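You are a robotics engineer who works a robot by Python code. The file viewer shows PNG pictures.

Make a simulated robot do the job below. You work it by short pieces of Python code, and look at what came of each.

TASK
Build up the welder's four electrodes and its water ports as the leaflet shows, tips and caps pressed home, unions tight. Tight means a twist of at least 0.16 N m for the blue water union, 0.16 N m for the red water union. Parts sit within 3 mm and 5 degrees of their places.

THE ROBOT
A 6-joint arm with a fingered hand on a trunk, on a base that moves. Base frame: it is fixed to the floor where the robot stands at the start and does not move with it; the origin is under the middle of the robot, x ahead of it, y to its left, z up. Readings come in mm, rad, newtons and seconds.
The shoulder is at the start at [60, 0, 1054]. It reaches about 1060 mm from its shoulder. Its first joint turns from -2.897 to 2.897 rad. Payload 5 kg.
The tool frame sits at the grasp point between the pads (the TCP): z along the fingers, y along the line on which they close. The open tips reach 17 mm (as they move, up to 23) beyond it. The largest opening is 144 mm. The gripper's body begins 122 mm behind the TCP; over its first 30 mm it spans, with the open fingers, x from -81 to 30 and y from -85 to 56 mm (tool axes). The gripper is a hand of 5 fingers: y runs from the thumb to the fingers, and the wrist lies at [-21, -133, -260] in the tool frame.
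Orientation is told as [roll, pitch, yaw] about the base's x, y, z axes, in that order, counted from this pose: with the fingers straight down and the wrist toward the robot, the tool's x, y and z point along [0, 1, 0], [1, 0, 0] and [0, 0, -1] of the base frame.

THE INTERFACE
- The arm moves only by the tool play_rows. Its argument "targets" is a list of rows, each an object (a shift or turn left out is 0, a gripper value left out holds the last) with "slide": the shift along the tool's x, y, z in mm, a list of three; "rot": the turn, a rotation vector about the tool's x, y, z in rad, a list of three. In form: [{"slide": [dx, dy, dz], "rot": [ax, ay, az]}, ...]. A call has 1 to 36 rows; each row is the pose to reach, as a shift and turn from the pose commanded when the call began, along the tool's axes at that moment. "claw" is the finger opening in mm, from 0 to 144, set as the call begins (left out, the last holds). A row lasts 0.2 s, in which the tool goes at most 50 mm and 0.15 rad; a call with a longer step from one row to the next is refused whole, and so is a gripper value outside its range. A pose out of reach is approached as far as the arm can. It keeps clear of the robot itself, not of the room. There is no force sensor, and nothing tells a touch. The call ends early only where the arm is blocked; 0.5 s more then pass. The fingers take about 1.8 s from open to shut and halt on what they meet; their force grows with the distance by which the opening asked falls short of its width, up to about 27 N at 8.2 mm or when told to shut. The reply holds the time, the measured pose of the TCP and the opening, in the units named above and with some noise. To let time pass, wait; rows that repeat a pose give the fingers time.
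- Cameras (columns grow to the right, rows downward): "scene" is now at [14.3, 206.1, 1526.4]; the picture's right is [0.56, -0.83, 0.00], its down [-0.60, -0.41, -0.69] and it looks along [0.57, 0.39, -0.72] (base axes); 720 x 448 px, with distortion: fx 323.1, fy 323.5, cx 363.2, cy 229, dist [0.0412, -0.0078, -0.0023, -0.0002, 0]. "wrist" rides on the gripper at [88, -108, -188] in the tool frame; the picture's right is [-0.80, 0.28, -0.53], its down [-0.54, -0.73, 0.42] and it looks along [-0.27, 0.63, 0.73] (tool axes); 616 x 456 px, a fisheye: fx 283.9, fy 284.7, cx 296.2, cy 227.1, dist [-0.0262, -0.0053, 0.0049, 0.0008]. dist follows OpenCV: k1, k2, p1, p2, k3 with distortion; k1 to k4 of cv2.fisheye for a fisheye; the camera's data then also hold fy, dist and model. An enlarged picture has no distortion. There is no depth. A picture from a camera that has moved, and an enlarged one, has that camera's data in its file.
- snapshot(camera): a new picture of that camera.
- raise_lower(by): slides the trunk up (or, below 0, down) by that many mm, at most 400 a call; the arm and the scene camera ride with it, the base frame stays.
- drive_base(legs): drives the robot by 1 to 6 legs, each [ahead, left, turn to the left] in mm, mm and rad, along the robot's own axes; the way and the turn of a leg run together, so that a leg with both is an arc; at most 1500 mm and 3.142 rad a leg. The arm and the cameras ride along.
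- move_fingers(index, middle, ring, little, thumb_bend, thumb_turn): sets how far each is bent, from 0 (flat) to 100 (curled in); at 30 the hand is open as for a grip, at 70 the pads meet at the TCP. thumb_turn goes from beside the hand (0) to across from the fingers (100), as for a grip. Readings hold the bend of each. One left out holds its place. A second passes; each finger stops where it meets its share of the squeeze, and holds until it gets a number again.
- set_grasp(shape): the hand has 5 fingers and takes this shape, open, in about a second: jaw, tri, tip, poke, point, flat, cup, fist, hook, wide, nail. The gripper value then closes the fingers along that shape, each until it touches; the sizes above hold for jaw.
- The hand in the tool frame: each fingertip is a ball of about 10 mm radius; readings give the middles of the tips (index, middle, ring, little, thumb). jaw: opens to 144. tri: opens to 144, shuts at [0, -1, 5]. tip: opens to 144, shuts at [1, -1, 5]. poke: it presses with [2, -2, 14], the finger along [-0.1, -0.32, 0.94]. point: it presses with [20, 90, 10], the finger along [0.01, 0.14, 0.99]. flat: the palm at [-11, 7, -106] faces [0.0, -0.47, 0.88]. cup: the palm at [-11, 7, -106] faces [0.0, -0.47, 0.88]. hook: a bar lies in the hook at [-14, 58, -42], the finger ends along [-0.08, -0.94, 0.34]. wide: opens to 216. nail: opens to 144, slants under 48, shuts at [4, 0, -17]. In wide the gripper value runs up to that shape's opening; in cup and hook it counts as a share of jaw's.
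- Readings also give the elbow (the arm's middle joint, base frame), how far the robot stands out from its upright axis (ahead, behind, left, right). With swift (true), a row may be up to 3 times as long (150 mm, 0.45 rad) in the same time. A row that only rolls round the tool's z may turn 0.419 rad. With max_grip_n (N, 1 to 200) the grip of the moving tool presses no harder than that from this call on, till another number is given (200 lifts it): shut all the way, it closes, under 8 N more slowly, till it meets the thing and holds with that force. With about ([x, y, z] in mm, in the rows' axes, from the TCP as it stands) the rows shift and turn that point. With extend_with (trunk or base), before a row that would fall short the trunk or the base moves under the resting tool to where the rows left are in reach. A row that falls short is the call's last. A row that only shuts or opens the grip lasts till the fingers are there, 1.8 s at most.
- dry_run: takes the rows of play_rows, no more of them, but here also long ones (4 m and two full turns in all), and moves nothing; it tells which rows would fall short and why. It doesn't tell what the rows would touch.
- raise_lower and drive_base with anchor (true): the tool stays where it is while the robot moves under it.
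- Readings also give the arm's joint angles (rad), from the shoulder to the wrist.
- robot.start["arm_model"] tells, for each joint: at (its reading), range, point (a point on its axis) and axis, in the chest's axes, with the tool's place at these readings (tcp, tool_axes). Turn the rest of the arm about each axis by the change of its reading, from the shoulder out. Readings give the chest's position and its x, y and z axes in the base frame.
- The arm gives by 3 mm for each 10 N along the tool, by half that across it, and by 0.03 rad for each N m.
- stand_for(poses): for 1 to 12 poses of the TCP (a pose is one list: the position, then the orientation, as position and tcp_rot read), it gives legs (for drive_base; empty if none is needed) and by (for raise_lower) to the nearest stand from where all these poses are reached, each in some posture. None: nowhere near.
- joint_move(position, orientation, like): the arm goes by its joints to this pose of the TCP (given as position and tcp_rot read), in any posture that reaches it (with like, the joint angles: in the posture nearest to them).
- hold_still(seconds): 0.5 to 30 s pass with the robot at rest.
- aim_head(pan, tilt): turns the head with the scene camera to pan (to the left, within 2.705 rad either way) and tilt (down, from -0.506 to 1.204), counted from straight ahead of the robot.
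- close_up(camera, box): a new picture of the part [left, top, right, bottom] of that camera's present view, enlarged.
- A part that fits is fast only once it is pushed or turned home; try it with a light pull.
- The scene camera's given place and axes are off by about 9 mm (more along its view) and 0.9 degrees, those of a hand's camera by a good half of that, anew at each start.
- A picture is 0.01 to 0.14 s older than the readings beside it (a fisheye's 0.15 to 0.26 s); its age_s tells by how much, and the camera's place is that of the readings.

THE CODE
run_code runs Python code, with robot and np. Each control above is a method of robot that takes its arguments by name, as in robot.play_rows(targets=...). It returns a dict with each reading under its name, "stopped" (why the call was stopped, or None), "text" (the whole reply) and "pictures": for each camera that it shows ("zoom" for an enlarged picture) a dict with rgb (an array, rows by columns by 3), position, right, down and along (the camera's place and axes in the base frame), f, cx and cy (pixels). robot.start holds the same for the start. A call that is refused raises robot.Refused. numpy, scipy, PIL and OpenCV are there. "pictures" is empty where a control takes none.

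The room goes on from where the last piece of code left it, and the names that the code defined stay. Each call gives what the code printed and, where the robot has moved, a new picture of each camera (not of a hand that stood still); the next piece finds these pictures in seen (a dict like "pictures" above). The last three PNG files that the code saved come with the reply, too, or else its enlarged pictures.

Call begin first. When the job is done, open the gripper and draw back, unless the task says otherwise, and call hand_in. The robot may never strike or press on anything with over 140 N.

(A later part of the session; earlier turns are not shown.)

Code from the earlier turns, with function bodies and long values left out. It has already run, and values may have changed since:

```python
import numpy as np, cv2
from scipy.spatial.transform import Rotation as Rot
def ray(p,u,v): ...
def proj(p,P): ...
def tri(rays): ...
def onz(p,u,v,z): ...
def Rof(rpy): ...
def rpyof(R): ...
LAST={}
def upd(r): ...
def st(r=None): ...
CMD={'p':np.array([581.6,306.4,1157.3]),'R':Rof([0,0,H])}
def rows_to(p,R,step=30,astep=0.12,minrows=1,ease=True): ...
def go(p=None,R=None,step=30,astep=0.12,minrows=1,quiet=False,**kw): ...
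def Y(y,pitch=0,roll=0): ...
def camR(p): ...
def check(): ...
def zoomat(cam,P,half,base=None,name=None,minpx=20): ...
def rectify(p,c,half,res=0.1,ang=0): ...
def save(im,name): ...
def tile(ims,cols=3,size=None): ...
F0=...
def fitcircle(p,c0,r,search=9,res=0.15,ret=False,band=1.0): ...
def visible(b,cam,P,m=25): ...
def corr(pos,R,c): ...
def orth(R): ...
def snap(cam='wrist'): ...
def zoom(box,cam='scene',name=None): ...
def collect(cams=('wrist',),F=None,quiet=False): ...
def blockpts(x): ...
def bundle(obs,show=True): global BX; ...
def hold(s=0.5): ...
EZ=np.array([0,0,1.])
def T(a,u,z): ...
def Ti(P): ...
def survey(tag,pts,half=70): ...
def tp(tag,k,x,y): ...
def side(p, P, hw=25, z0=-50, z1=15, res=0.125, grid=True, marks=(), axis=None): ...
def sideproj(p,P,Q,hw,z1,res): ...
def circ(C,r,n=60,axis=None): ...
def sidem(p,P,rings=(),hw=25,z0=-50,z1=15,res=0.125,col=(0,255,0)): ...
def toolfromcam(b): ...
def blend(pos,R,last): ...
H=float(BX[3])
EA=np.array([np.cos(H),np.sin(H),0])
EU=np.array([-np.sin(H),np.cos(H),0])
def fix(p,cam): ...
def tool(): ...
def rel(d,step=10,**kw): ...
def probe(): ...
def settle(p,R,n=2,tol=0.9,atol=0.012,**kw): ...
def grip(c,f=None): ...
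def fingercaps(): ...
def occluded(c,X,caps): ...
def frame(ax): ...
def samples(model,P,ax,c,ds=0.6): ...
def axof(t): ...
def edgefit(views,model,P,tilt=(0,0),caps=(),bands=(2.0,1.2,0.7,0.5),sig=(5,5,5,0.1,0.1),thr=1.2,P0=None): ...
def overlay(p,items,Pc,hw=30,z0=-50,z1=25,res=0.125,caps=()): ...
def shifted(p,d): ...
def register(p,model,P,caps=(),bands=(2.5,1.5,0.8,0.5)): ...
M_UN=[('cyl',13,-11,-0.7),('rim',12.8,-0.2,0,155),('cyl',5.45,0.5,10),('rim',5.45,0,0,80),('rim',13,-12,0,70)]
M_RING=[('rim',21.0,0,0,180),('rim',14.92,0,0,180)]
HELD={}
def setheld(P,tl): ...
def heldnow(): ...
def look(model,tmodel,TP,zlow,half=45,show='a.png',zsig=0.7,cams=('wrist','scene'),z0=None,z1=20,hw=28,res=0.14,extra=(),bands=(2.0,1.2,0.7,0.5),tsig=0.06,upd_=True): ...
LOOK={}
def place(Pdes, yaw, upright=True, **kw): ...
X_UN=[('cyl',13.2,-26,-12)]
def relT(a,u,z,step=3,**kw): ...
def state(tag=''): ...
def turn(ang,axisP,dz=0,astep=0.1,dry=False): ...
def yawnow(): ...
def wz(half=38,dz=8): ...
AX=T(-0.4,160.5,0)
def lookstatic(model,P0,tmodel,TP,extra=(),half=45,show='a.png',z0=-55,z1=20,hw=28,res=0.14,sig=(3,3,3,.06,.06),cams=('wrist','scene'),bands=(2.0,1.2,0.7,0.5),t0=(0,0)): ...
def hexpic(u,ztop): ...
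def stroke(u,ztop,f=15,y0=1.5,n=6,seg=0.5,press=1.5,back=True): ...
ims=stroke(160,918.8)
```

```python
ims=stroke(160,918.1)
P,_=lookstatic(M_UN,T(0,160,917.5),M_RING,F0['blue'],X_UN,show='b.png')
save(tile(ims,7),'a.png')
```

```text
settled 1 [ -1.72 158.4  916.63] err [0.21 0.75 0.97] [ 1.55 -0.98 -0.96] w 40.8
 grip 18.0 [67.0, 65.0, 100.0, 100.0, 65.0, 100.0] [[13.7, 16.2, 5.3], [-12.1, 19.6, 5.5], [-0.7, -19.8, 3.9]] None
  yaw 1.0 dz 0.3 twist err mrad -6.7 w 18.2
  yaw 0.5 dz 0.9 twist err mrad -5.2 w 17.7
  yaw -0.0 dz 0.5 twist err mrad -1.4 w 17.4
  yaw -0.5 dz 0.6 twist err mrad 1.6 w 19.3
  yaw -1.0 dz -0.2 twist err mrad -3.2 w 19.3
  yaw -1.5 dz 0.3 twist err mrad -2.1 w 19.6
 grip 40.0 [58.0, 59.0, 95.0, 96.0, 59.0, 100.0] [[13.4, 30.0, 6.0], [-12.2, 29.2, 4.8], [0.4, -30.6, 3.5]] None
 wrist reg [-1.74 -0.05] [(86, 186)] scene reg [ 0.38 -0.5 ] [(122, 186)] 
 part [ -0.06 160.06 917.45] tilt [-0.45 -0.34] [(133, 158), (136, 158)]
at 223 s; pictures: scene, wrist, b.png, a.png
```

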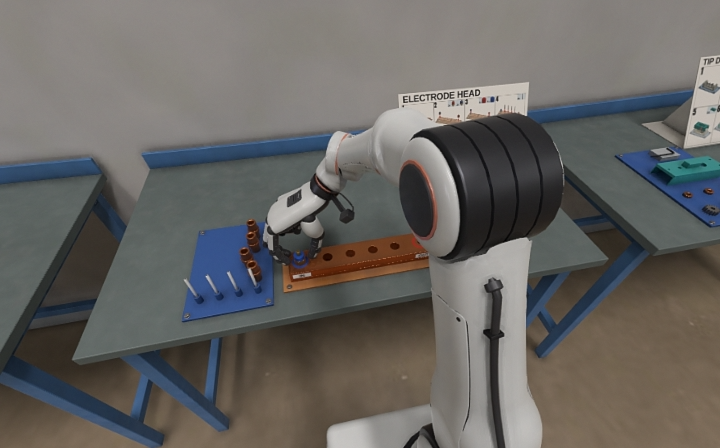

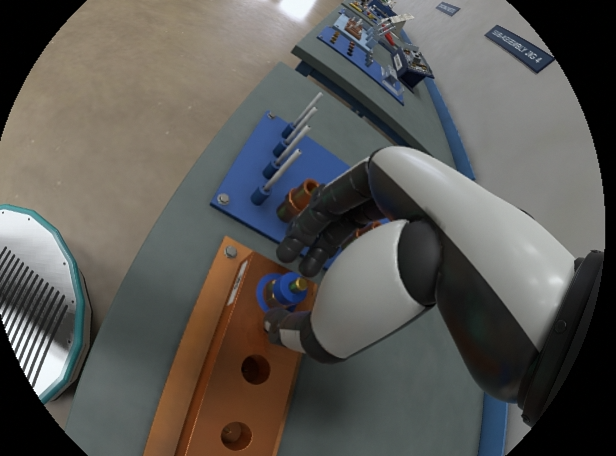

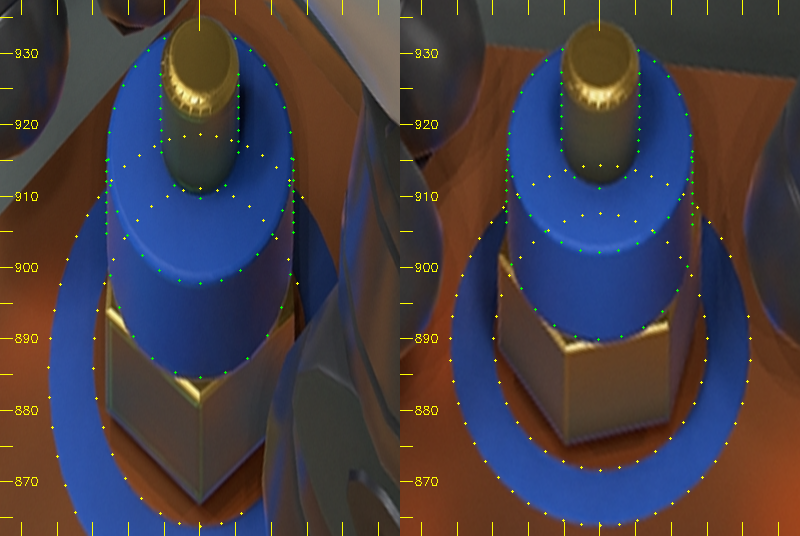

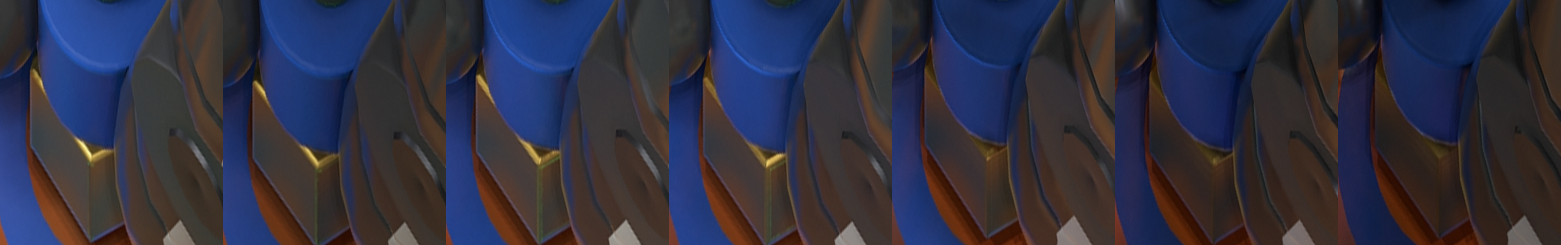

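```python
ims=stroke(160,917.5)
P,_=lookstatic(M_UN,T(0,160,917),M_RING,F0['blue'],X_UN,show='b.png')
save(tile(ims,7),'a.png')
```

```text
settled 1 [ -1.63 158.23 917.21] err [ 0.07  0.9  -0.21] [ 4.65 -0.13 -1.38] w 40.0
 grip 16.5 [66.0, 66.0, 100.0, 100.0, 65.0, 100.0] [[13.5, 16.4, 6.0], [-13.2, 18.0, 4.8], [-0.6, -21.4, 4.0]] None
  yaw 1.0 dz 0.4 twist err mrad -1.9 w 16.4
  yaw 0.5 dz 0.8 twist err mrad -2.8 w 16.4
  yaw 0.0 dz 0.5 twist err mrad 3.9 w 16.7
  yaw -0.5 dz 0.2 twist err mrad -3.6 w 16.7
  yaw -1.0 dz 0.3 twist err mrad -5.4 w 16.7
  yaw -1.5 dz 0.6 twist err mrad -3.1 w 16.7
 grip 40.9 [59.0, 59.0, 95.0, 96.0, 59.0, 100.0] [[12.7, 30.3, 5.7], [-11.7, 30.3, 6.0], [0.1, -32.5, 3.7]] None
 wrist reg [-0.4   0.08] [(98, 186)] scene reg [ 0.23 -0.44] [(129, 186)] 
 part [ -0.1  160.03 916.92] tilt [-0.51 -0.34] [(129, 158), (125, 158)]
at 248 s; pictures: scene, wrist, b.png, a.png
```

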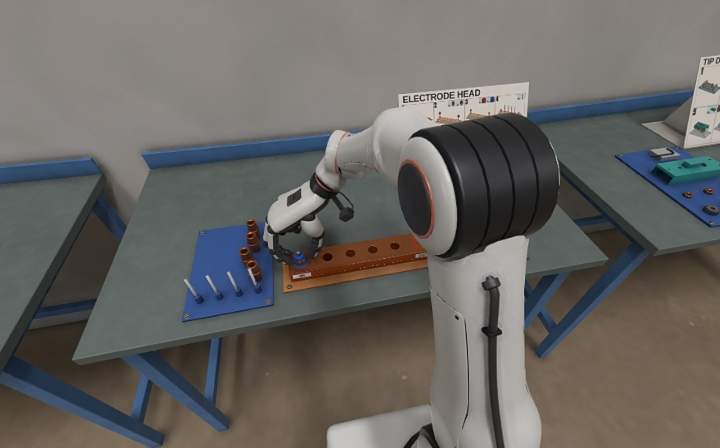

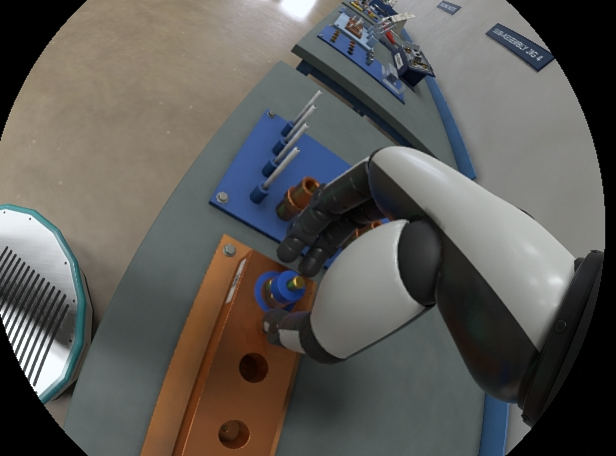

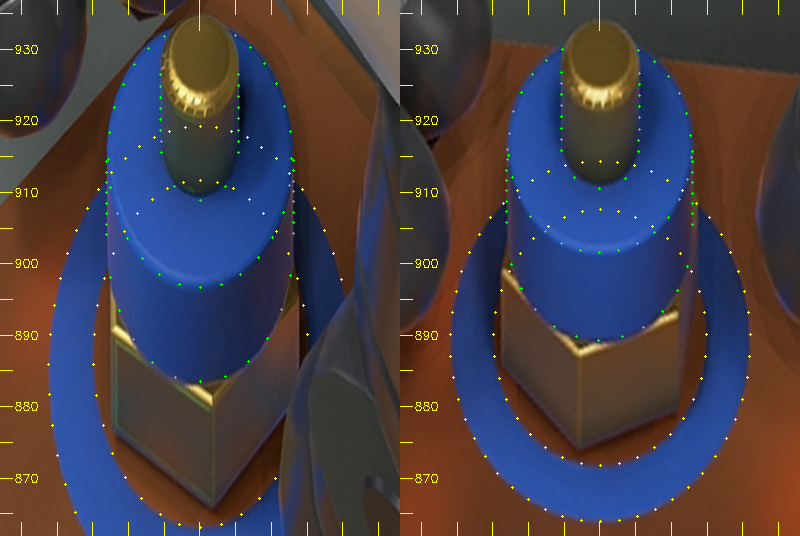

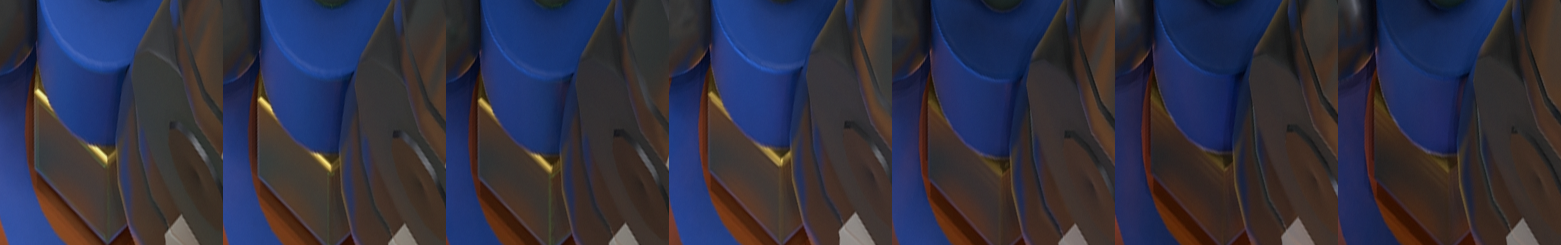

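```python
ims=stroke(160,916.9)
P,_=lookstatic(M_UN,T(0,160,916.4),M_RING,F0['blue'],X_UN,show='b.png')
save(tile(ims,7),'a.png')
```

```text
settled 0 [ -1.13 158.58 916.01] err [-0.34  0.46  0.39] [ 3.66 -3.99  4.53] w 40.9
 grip 18.1 [66.0, 65.0, 99.0, 100.0, 65.0, 100.0] [[11.8, 16.8, 6.2], [-12.7, 19.2, 5.3], [-0.3, -19.7, 3.5]] None
  yaw 1.0 dz 1.6 twist err mrad -1.9 w 16.5
  yaw 0.5 dz 1.9 twist err mrad -3.3 w 16.5
  yaw 0.0 dz 1.8 twist err mrad 2.6 w 16.0
  yaw -0.5 dz 1.6 twist err mrad -2.3 w 16.6
  yaw -1.0 dz 1.4 twist err mrad -1.7 w 17.0
  yaw -1.5 dz 1.6 twist err mrad 1.6 w 17.1
 grip 40.7 [59.0, 59.0, 95.0, 96.0, 58.0, 100.0] [[13.0, 29.2, 5.1], [-12.3, 30.5, 6.5], [-0.2, -33.0, 4.3]] None
 wrist reg [-1.44 -0.89] [(92, 186)] scene reg [ 0.37 -0.46] [(125, 186)] 
 part [ -0.18 159.99 916.49] tilt [-0.92 -0.32] [(147, 158), (135, 158)]
at 273 s; pictures: scene, wrist, b.png, a.png
```

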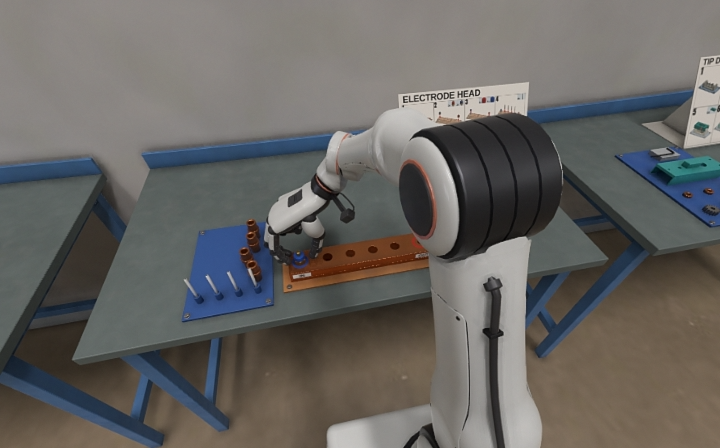

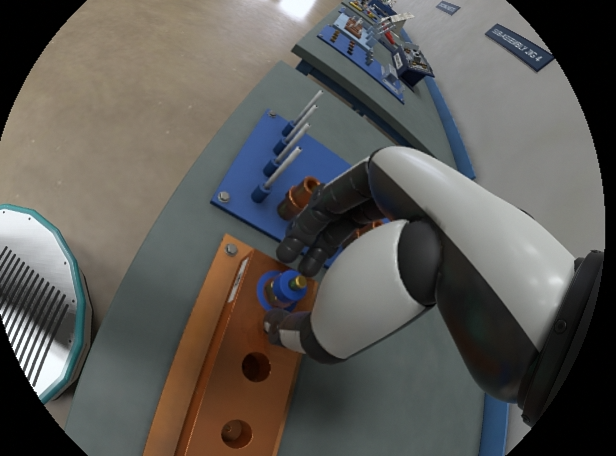

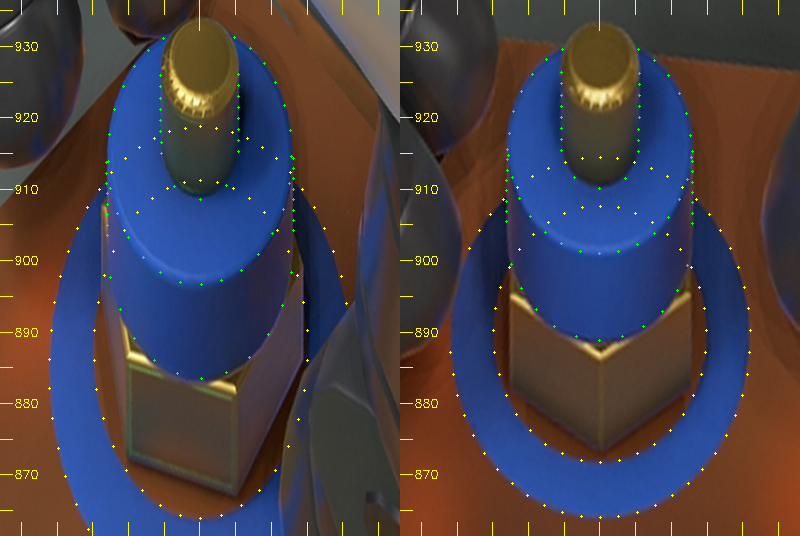

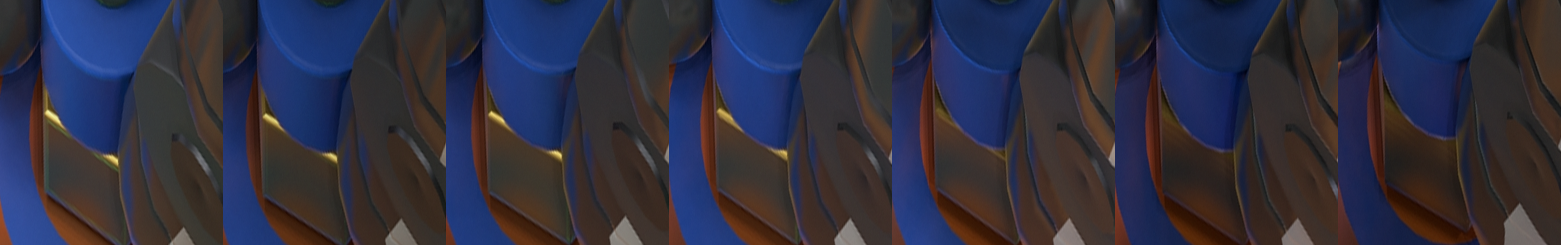

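```python
ims=stroke(160,916.5,n=8,seg=0.375,press=1.0)
P,_=lookstatic(M_UN,T(0,160,916.1),M_RING,F0['blue'],X_UN,show='b.png')
save(tile(ims,5),'a.png')
```

```text
settled 1 [ -1.98 159.11 916.49] err [ 0.61  0.11 -0.49] [ 0.78 -2.18 -2.08] w 40.7
 grip 18.1 [67.0, 65.0, 99.0, 100.0, 65.0, 100.0] [[12.6, 15.9, 5.0], [-13.2, 18.7, 5.4], [-0.9, -19.7, 3.8]] None
  yaw 1.13 dz 0.9 twist err mrad 0.7 w 17.4
  yaw 0.75 dz 0.9 twist err mrad -4.7 w 17.5
  yaw 0.38 dz 1.5 twist err mrad 1.9 w 18.6
  yaw 0.0 dz 1.7 twist err mrad 0.3 w 18.9
  yaw -0.37 dz 0.9 twist err mrad 0.5 w 16.7
  yaw -0.75 dz 2.5 twist err mrad 2.5 w 16.6
  yaw -1.12 dz 1.8 twist err mrad -0.4 w 16.6
  yaw -1.5 dz 2.2 twist err mrad 1.1 w 17.0
 grip 41.8 [59.0, 59.0, 95.0, 96.0, 58.0, 100.0] [[12.2, 30.3, 6.7], [-12.5, 29.6, 5.9], [-0.2, -31.5, 4.2]] None
 wrist reg [-1.99 -0.72] [(88, 186)] scene reg [ 0.38 -0.48] [(131, 186)] 
 part [ -0.17 159.99 915.86] tilt [-0.5  -0.09] [(140, 158), (129, 158)]
at 300 s; pictures: scene, wrist, b.png, a.png
```

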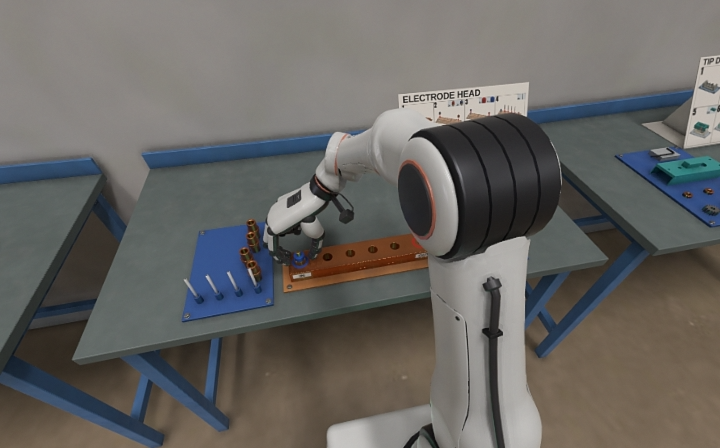

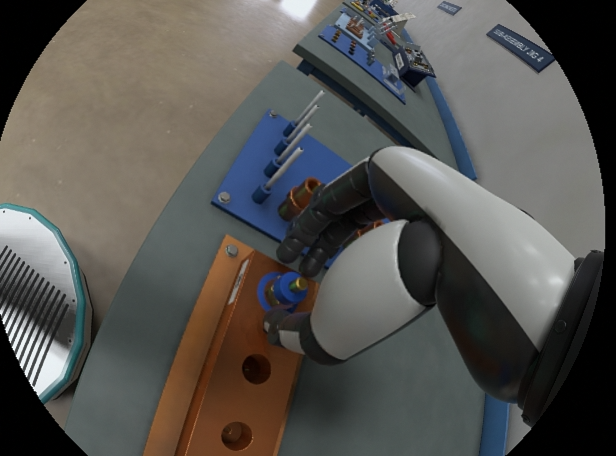

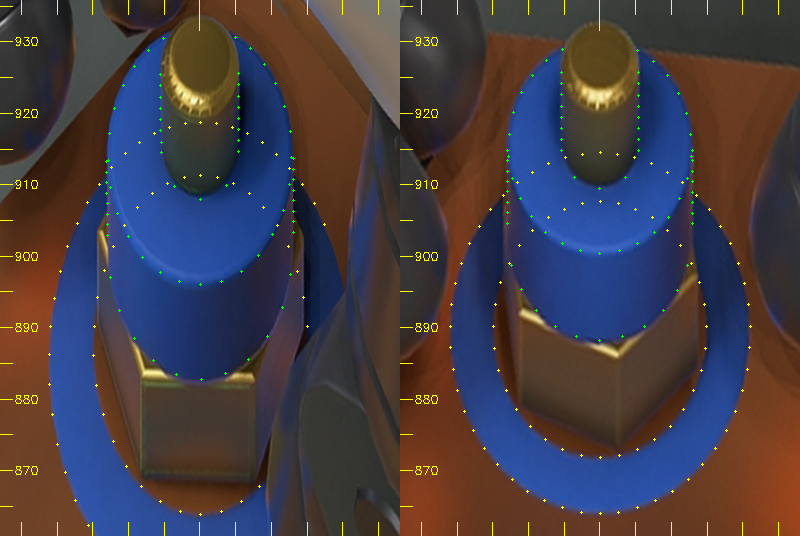

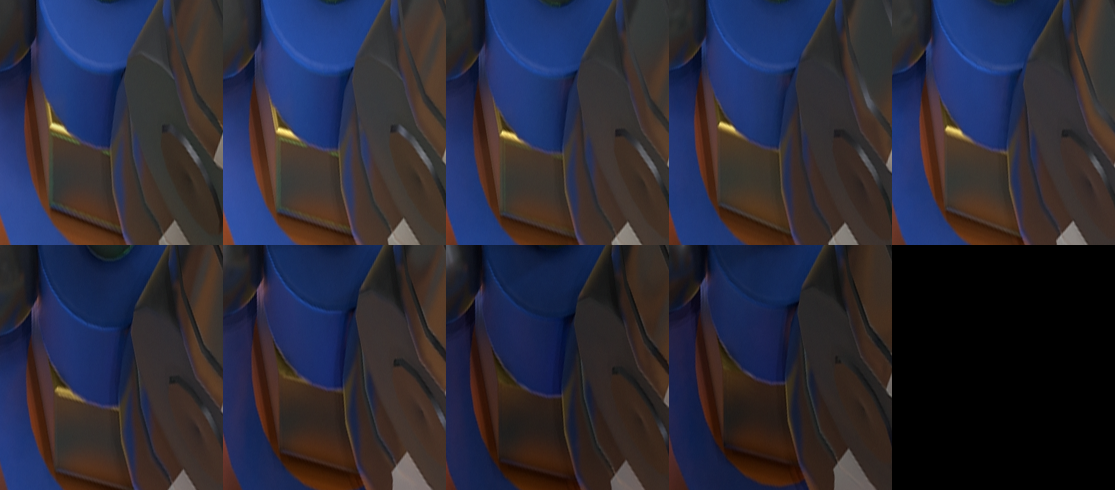

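```python
ims=stroke(160,915.9,n=6,seg=0.25,press=0.5)
P,_=lookstatic(M_UN,T(0,160,915.7),M_RING,F0['blue'],X_UN,show='b.png')
save(tile(ims,7),'a.png')
```

```text
settled 1 [ -0.79 158.56 917.09] err [-0.67  0.4  -1.69] [2.34 0.15 2.53] w 41.8
 grip 16.1 [66.0, 66.0, 100.0, 100.0, 65.0, 100.0] [[11.9, 16.0, 6.6], [-12.3, 18.0, 5.9], [-0.1, -20.0, 4.5]] None
  yaw 1.25 dz 0.1 twist err mrad -3.4 w 17.3
  yaw 1.0 dz 0.4 twist err mrad -3.7 w 17.2
  yaw 0.75 dz 0.6 twist err mrad 3.1 w 15.6
  yaw 0.5 dz 0.9 twist err mrad 3.6 w 16.2
  yaw 0.25 dz 0.9 twist err mrad 3.4 w 16.1
  yaw 0.0 dz 1.4 twist err mrad 6.5 w 16.2
 grip 39.2 [59.0, 59.0, 95.0, 96.0, 60.0, 100.0] [[13.3, 29.9, 5.7], [-13.2, 29.8, 4.4], [-0.1, -31.6, 5.4]] None
 wrist reg [-1.23 -0.47] [(93, 186)] scene reg [ 0.2  -0.45] [(129, 186)] 
 part [ -0.15 160.   915.65] tilt [-0.6  -0.21] [(135, 158), (133, 158)]
at 321 s; pictures: scene, wrist, b.png, a.png
```

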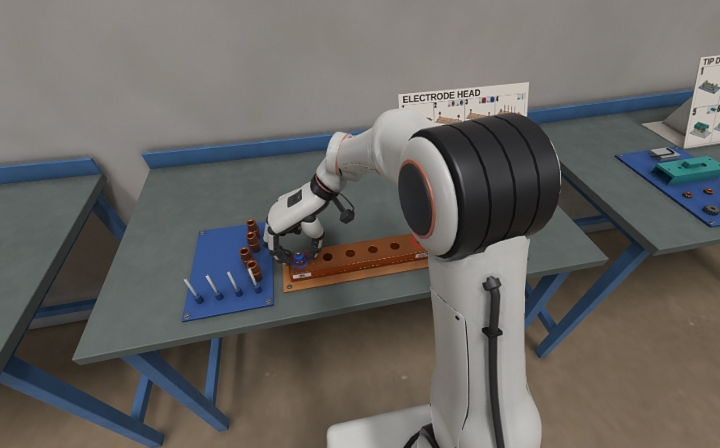

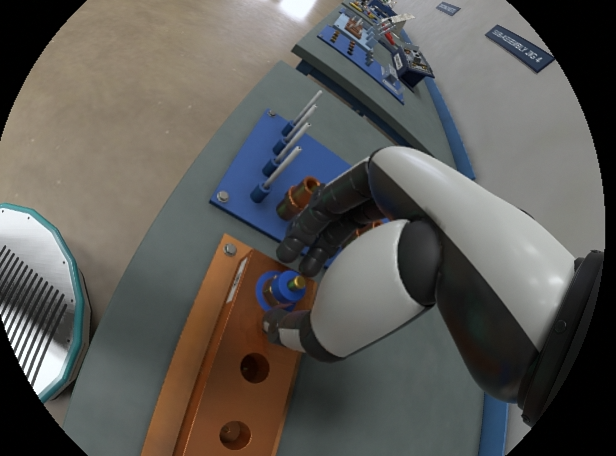

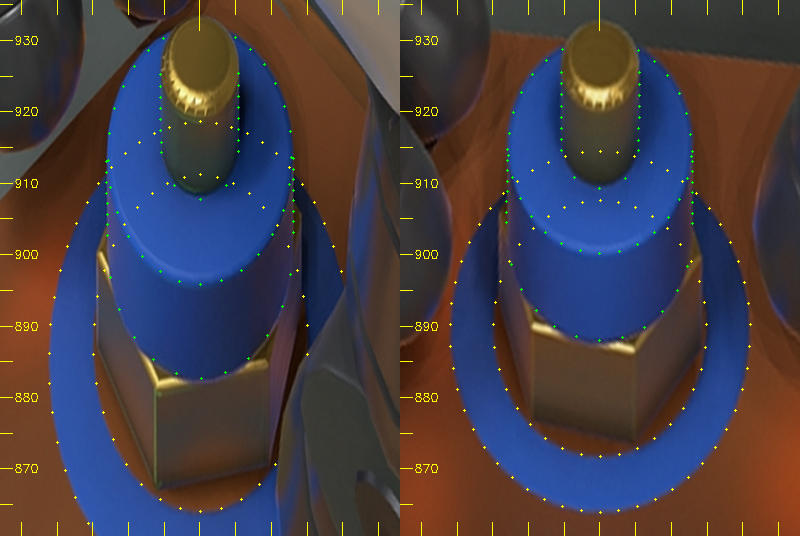

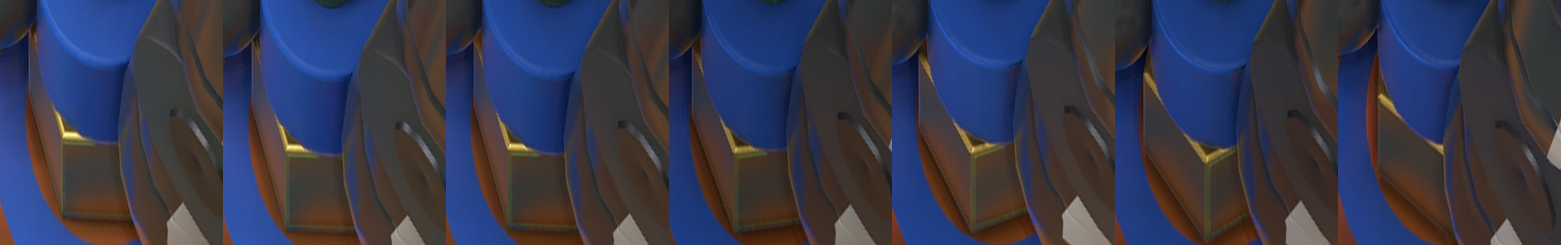

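```python
before=LOOK['vs'][1]
ims=stroke(160,915.7,f=25,n=4,seg=0.15,press=0.3)
P,_=lookstatic(M_UN,T(0,160,915.7),M_RING,F0['blue'],X_UN,show=None)
save(tile(ims,7),'a.png')
save(tile([side(v,T(0,160,915.7),22,-48,0,0.1)[0] for v in (before,LOOK['vs'][1])]),'b.png')
```

```text
settled 1 [ -2.25 158.63 915.65] err [ 0.77  0.63 -0.45] [6.87 1.22 3.8 ] w 39.2
 grip 18.4 [67.0, 65.0, 100.0, 100.0, 65.0, 100.0] [[12.7, 15.3, 4.6], [-11.6, 19.7, 5.4], [0.7, -19.0, 4.4]] None
  yaw 1.35 dz -0.4 twist err mrad 1.9 w 16.9
  yaw 1.2 dz 0.1 twist err mrad 5.1 w 16.8
  yaw 1.05 dz 0.6 twist err mrad 4.8 w 18.1
  yaw 0.9 dz 0.7 twist err mrad 3.1 w 16.1
 grip 41.1 [59.0, 59.0, 95.0, 96.0, 59.0, 100.0] [[13.5, 29.7, 5.0], [-12.9, 30.3, 5.3], [0.0, -31.7, 5.0]] None
 wrist reg [-1.79  0.02] [(99, 186)] scene reg [ 0.2  -0.44] [(124, 186)] 
 part [ -0.14 159.96 915.67] tilt [-0.34  0.02] [(134, 158), (129, 158)]
at 337 s; pictures: scene, wrist, a.png, b.png
```

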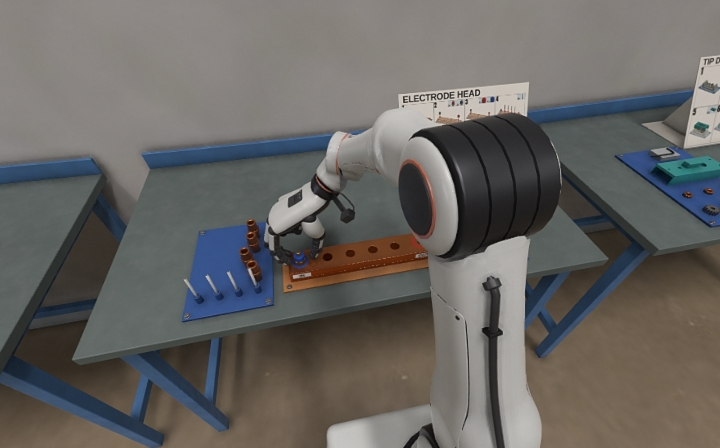

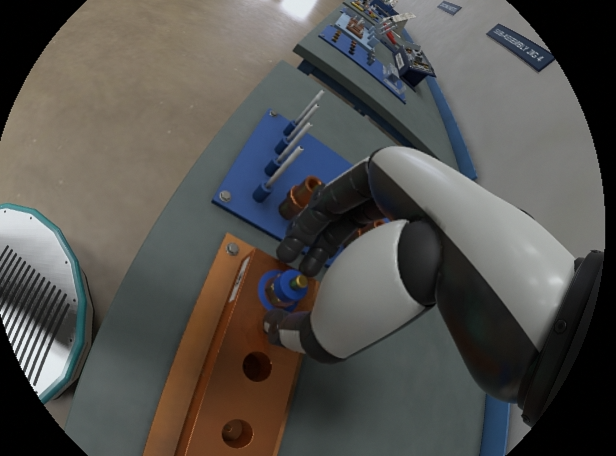

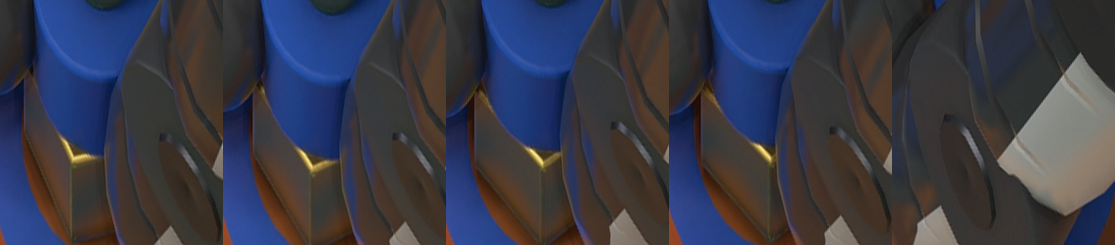

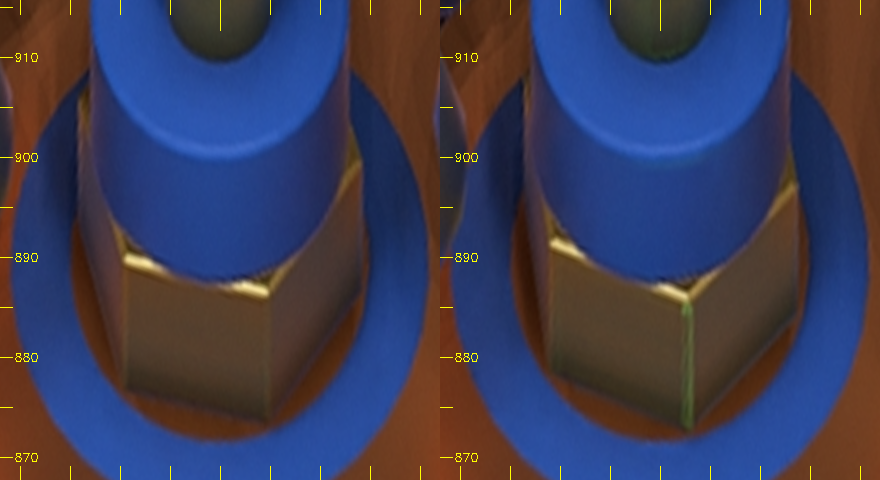

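```python
def twist():
    tp_,tR=tool();return round(Rot.from_matrix(tR@CMD['R'].T).as_rotvec()[2]*1000,1)
def snug(u,ztop,y0=1.5,f=26,n=5,seg=0.06,off=(0.0,0.8)):
    AX=T(-0.3,u+0.4,0);R=Y(y0)
    settle(T(0,u,ztop-0.5)-R@[off[0],off[1],0],R,n=2)
    base=[]
    for i in range(n): turn(-seg,AX);hold();base.append(twist())
    turn(seg*n,AX);hold()
    grip(0,f);ims=[hexpic(u,ztop)];tw=[]
    for i in range(n):
        turn(-seg,AX);hold();tw.append(twist());ims.append(hexpic(u,ztop));print('   ',[LAST['fingertips'][i] for i in (0,1,4)])
    print('free',base,'loaded',tw,'diff',np.array(tw)-base)
    grip(40);turn(y0-yawnow(),AX);hold()
    return ims
before=LOOK['vs'][1]
ims=snug(160,915.7)
P,_=lookstatic(M_UN,T(0,160,915.7),M_RING,F0['blue'],X_UN,show=None)
save(tile(ims,7),'a.png')
save(tile([side(v,T(0,160,915.7),22,-48,0,0.1)[0] for v in (before,LOOK['vs'][1])]),'b.png')
```

```text
settled 2 [  1.46 160.13 915.05] err [-1.29 -1.22  0.15] [-5.29  4.92  2.34] w 41.1
 grip 16.7 [66.0, 67.0, 99.0, 100.0, 64.0, 100.0] [[13.4, 16.3, 5.9], [-12.9, 15.8, 5.0], [1.3, -21.4, 3.9]] None
    [[13.0, 14.6, 4.5], [-12.9, 15.8, 5.0], [-0.9, -21.7, 4.1]]
    [[13.0, 14.6, 4.5], [-12.9, 15.8, 5.0], [-1.1, -19.7, 2.6]]
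    [[13.0, 14.6, 4.5], [-12.9, 15.8, 5.0], [-1.8, -19.8, 3.9]]
    [[13.0, 14.6, 4.5], [-12.9, 15.8, 5.0], [-2.9, -20.4, 3.4]]
    [[13.0, 14.6, 4.5], [-13.0, 16.9, 5.3], [-2.9, -20.4, 3.4]]
free [np.float64(-0.2), np.float64(1.1), np.float64(2.6), np.float64(2.2), np.float64(0.4)] loaded [np.float64(-3.3), np.float64(-0.8), np.float64(1.9), np.float64(7.6), np.float64(11.2)] diff [-3.1 -1.9 -0.7  5.4 10.8]
 grip 41.3 [59.0, 59.0, 95.0, 96.0, 58.0, 100.0] [[11.5, 29.8, 6.7], [-12.2, 30.7, 5.1], [-0.1, -30.7, 3.8]] None
 wrist reg [-1.8   0.08] [(88, 186)] scene reg [ 0.2  -0.45] [(126, 186)] 
 part [ -0.13 159.97 915.72] tilt [-0.61 -0.16] [(144, 158), (135, 158)]
at 357 s; pictures: scene, wrist, a.png, b.png
```

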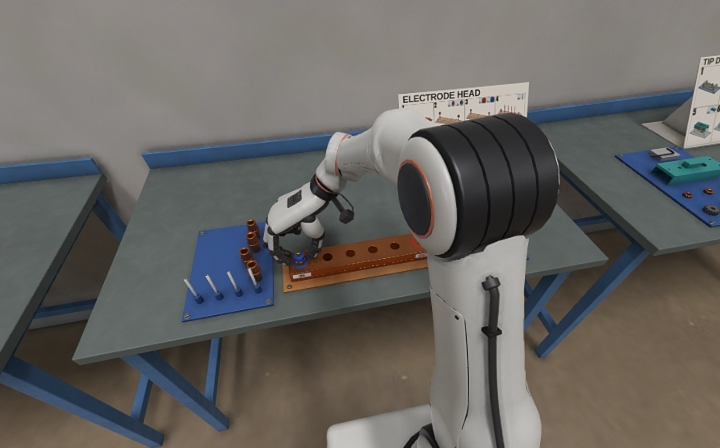

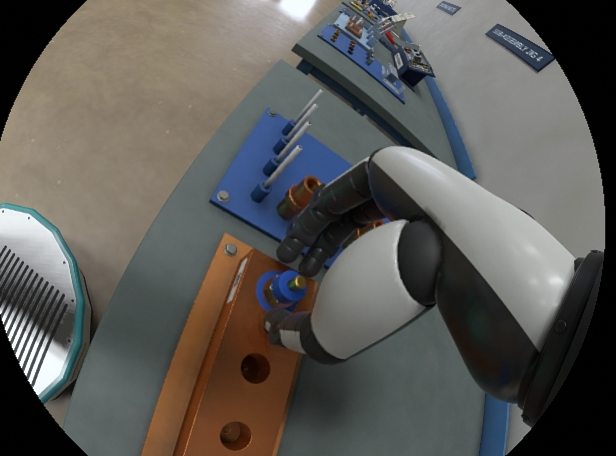

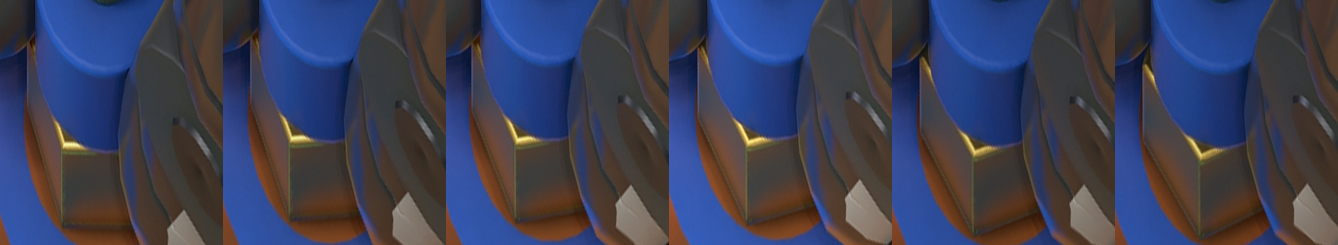

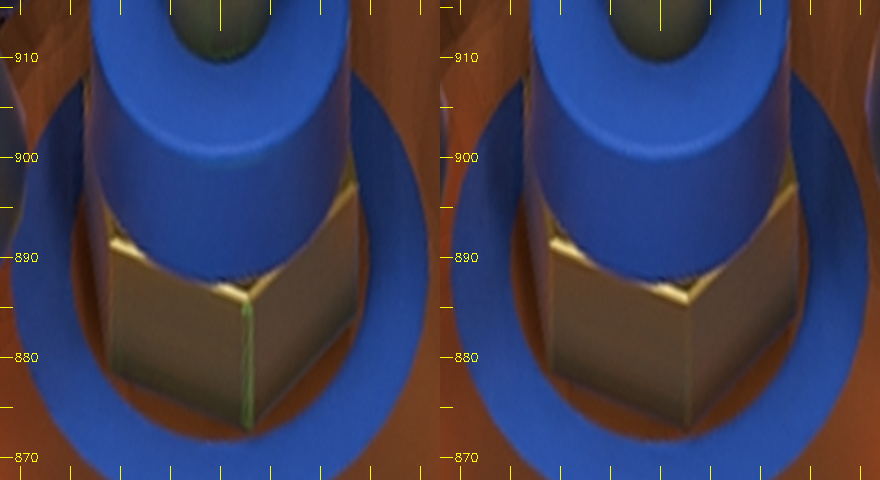

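```python
relT(0,0,90,step=20)
go(T(40,-200,1020),Y(0.3),quiet=True)
R=Y(-1.0)
go(T(87,-380,1000),R,quiet=True)
settle(T(87.4,-379.8,945)-R@[0,0.8,0],R,n=0,claw=42)
P,tl=lookstatic(M_UN,T(87.4,-379.8,896),None,None,cams=('wrist',),sig=(3,3,0.01,.01,.01),show='a.png')
```

```text
settled 0 [  82.71 -379.27  945.4 ] err [ 4.14  1.02 -0.4 ] [2.44 1.82 1.71] w 40.2
 
 part [  86.61 -379.13  896.  ] tilt [-0.06  0.09] [(133, 158)]
at 367 s; pictures: scene, wrist, a.png
```

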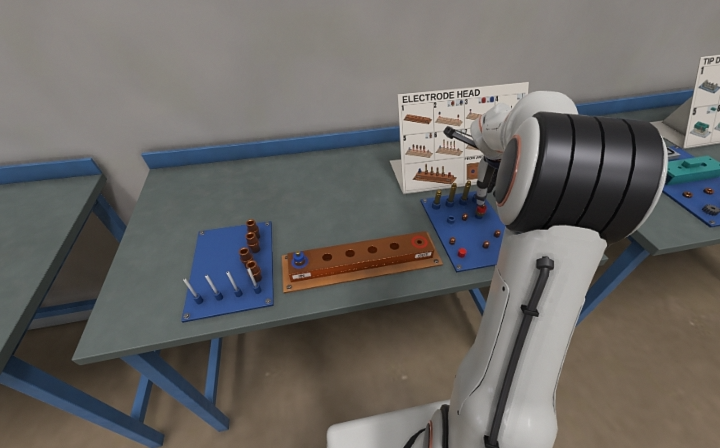

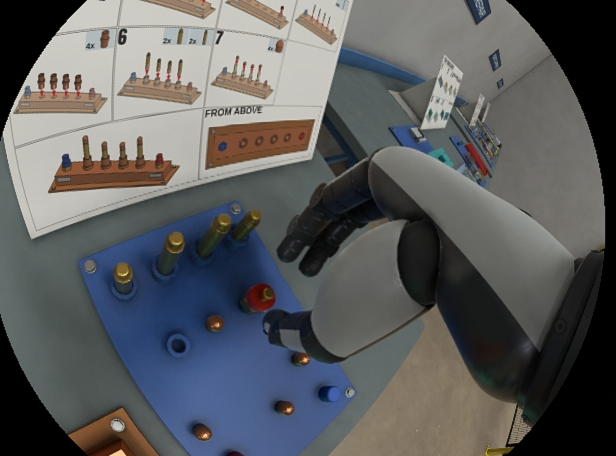

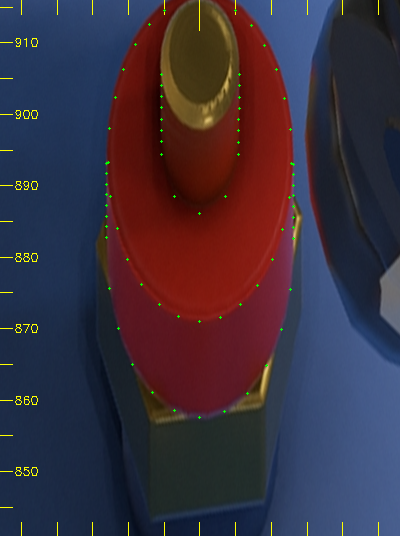

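```python
def sync():
    tp_,tR=tool();CMD['p']=tp_.copy();return tp_,tR
def settle(p,R,n=2,tol=0.9,atol=0.012,**kw):
    p=np.array(p,float);go(p,R,quiet=True,**kw);hold()
    for i in range(n+1):
        tp_,tR=tool();e=p-tp_;er=Rot.from_matrix(R@tR.T).as_rotvec()
        if i==n or (np.linalg.norm(e)<tol and np.linalg.norm(er)<atol): break
        go(CMD['p']+e*0.8,Rot.from_rotvec(er*0.5).as_matrix()@CMD['R'],quiet=True);hold()
    CMD['p']=(tp_+p)/2 if i>0 else tp_.copy()
    print(' settled',i,Ti(tp_),'err',e,er*1000,'w',LAST['width'])
    return tp_,tR
sync()
Pu=T(87,-379.4,896)
settle(Pu-[0,0,0.5]-R@[-0.5,0.8,0],R,step=12)
grip(0,13)
setheld(Pu,(0,0));print(HELD)
save(wz(),'b.png')
rel([0,0,20],step=5);rel([0,0,85],step=20)
go(T(20,-200,1000),Y(0.5),quiet=True)
p,R=place(T(0,-160,950),1.5);settle(p,R,n=0)
e=look(M_UN,M_RING,F0['red'],-37.5,extra=X_UN,half=55,bands=(3,2,1.2,0.7,0.5))
```

```text
settled 2 [  88.07 -380.16  896.25] err [-1.41  1.44 -0.75] [2.45 1.65 2.34] w 40.2
 grip 17.4 [67.0, 66.0, 99.0, 100.0, 64.0, 100.0] [[12.5, 15.0, 4.6], [-11.7, 17.0, 5.8], [0.2, -22.9, 4.6]] None
{'p': array([-0.48, -1.22,  0.11]), 'ax': array([-0.,  0., -1.])}
t374.6 pos [758.5, 115.5, 916.5] rot [-0.001, -0.003, -0.795] w 16.1 stop None err [0.3  1.03 0.62]
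t376.1 pos [756.9, 112.2, 1001.2] rot [0.0, -0.006, -0.796] w 16.1 stop None err [-1.3  -2.27  0.32]
 settled 0 [  -0.31 -158.09  949.86] err [ 0.05 -0.66  0.25] [1.34 1.34 5.18] w 16.9
 wrist reg [-0.13 -0.03] [(117, 186)] scene reg [0.13 0.55] [(156, 186)]
 part [   0.88 -158.57  951.11] tilt [-1.05  0.73] [(77, 158), (85, 158)]  low end - target [ 1.57  0.95 23.62] moved in hand [0.8  0.77 1.36]
at 382 s; pictures: scene, wrist, b.png, a.png
```

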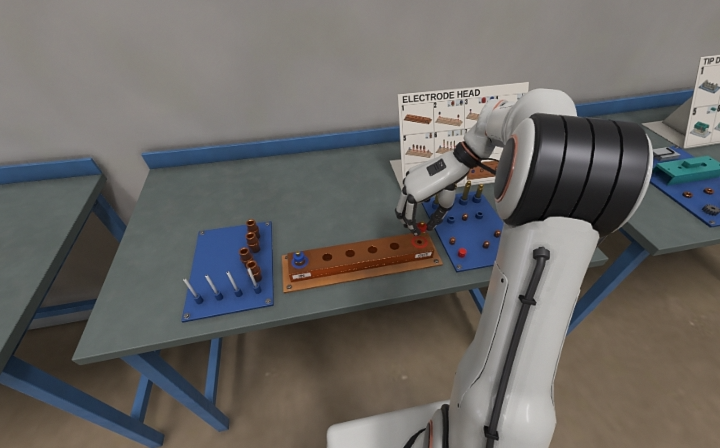

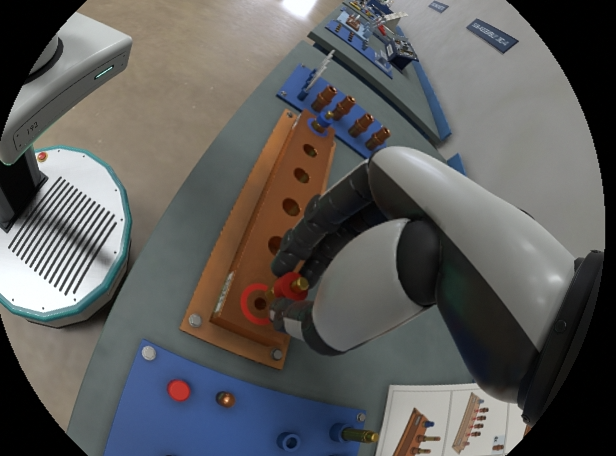

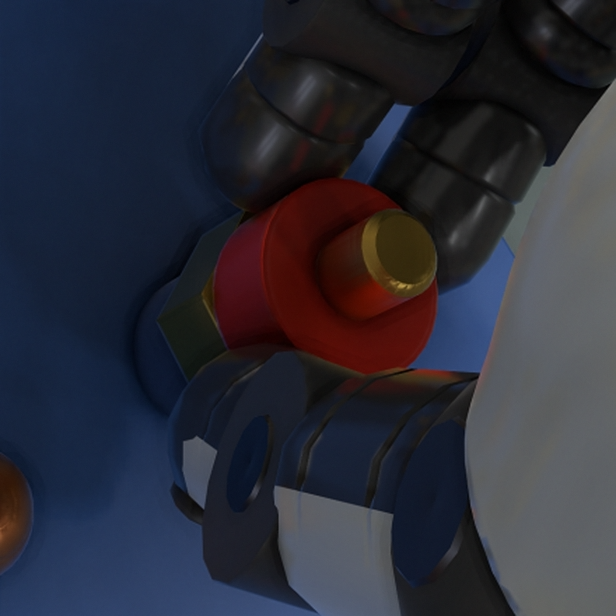

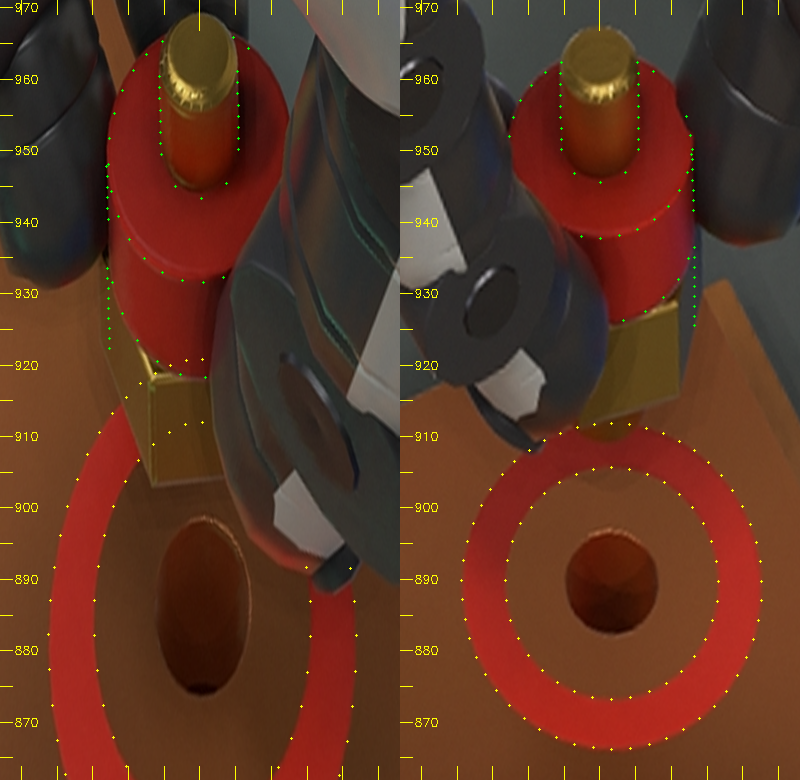

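```python
def ee(e): return np.array([e@EA,e@EU,e[2]])
d=ee(e);relT(-d[0],-d[1],-20,step=6);hold()
for i in range(3):
    e=look(M_UN,M_RING,F0['red'],-30,extra=X_UN,show=None);d=ee(e)
    if np.hypot(d[0],d[1])<0.7: break
    relT(-d[0]*.9,-d[1]*.9,0);hold()
relT(-d[0]*.5,-d[1]*.5,-(LOOK['P'][2]-923),step=2);hold();state()
e=look(M_UN,M_RING,F0['red'],-26,extra=X_UN,zsig=2,show=None)
if LOOK['P'][2]<925:
    relT(0,0,-(LOOK['P'][2]-919.5)-2.5,step=2);hold();state()
e=look(M_UN,M_RING,F0['red'],-26,extra=X_UN,zsig=2)
```

```text
wrist reg [0.38 0.49] [(89, 186)] scene reg [0.27 0.37] [(115, 186)]
 part [  -0.99 -160.01  931.02] tilt [-1.    1.04] [(84, 158), (94, 158)]  low end - target [-0.46 -0.56 11.03] moved in hand [-0.62 -0.73  0.55]
 wrist reg [-0.37 -0.74] [(90, 186)] scene reg [0.27 0.38] [(111, 186)]
 part [  -0.73 -158.96  930.95] tilt [-0.93  0.97] [(90, 158), (88, 158)]  low end - target [-0.24  0.53 10.96] moved in hand [ 0.74  1.28 -0.01]
 cmd [  -1.34 -158.81  921.91] tool [  -0.69 -159.02  922.13] rot err [-1.85 -0.37 -4.35] w 16.8 [[12.0, 14.7, 5.5], [-13.3, 17.7, 5.9], [-0.2, -21.3, 4.2]]
 wrist reg [-0.48 -0.3 ] [(81, 186)] scene reg [0.09 0.46] [(103, 186)]
 part [   0.33 -159.48  923.84] tilt [-1.17  0.4 ] [(88, 158), (96, 158)]  low end - target [0.86 0.34 7.85] moved in hand [-0.29 -0.53 -0.08]
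 cmd [  -1.34 -158.81  915.07] tool [  -1.   -158.79  916.97] rot err [-2.49 -1.22 -6.23] w 16.8 [[12.0, 14.7, 5.5], [-13.4, 15.5, 5.7], [0.4, -21.8, 3.7]]
 wrist reg [-0.62 -0.33] [(69, 186)] scene reg [0.25 0.4 ] [(84, 186)]
 part [  -0.17 -159.99  919.45] tilt [-1.16 -0.52] [(89, 158), (112, 158)]  low end - target [0.36 0.25 3.45] moved in hand [-0.19 -0.74  0.76]
at 388 s; pictures: scene, wrist, a.png
```

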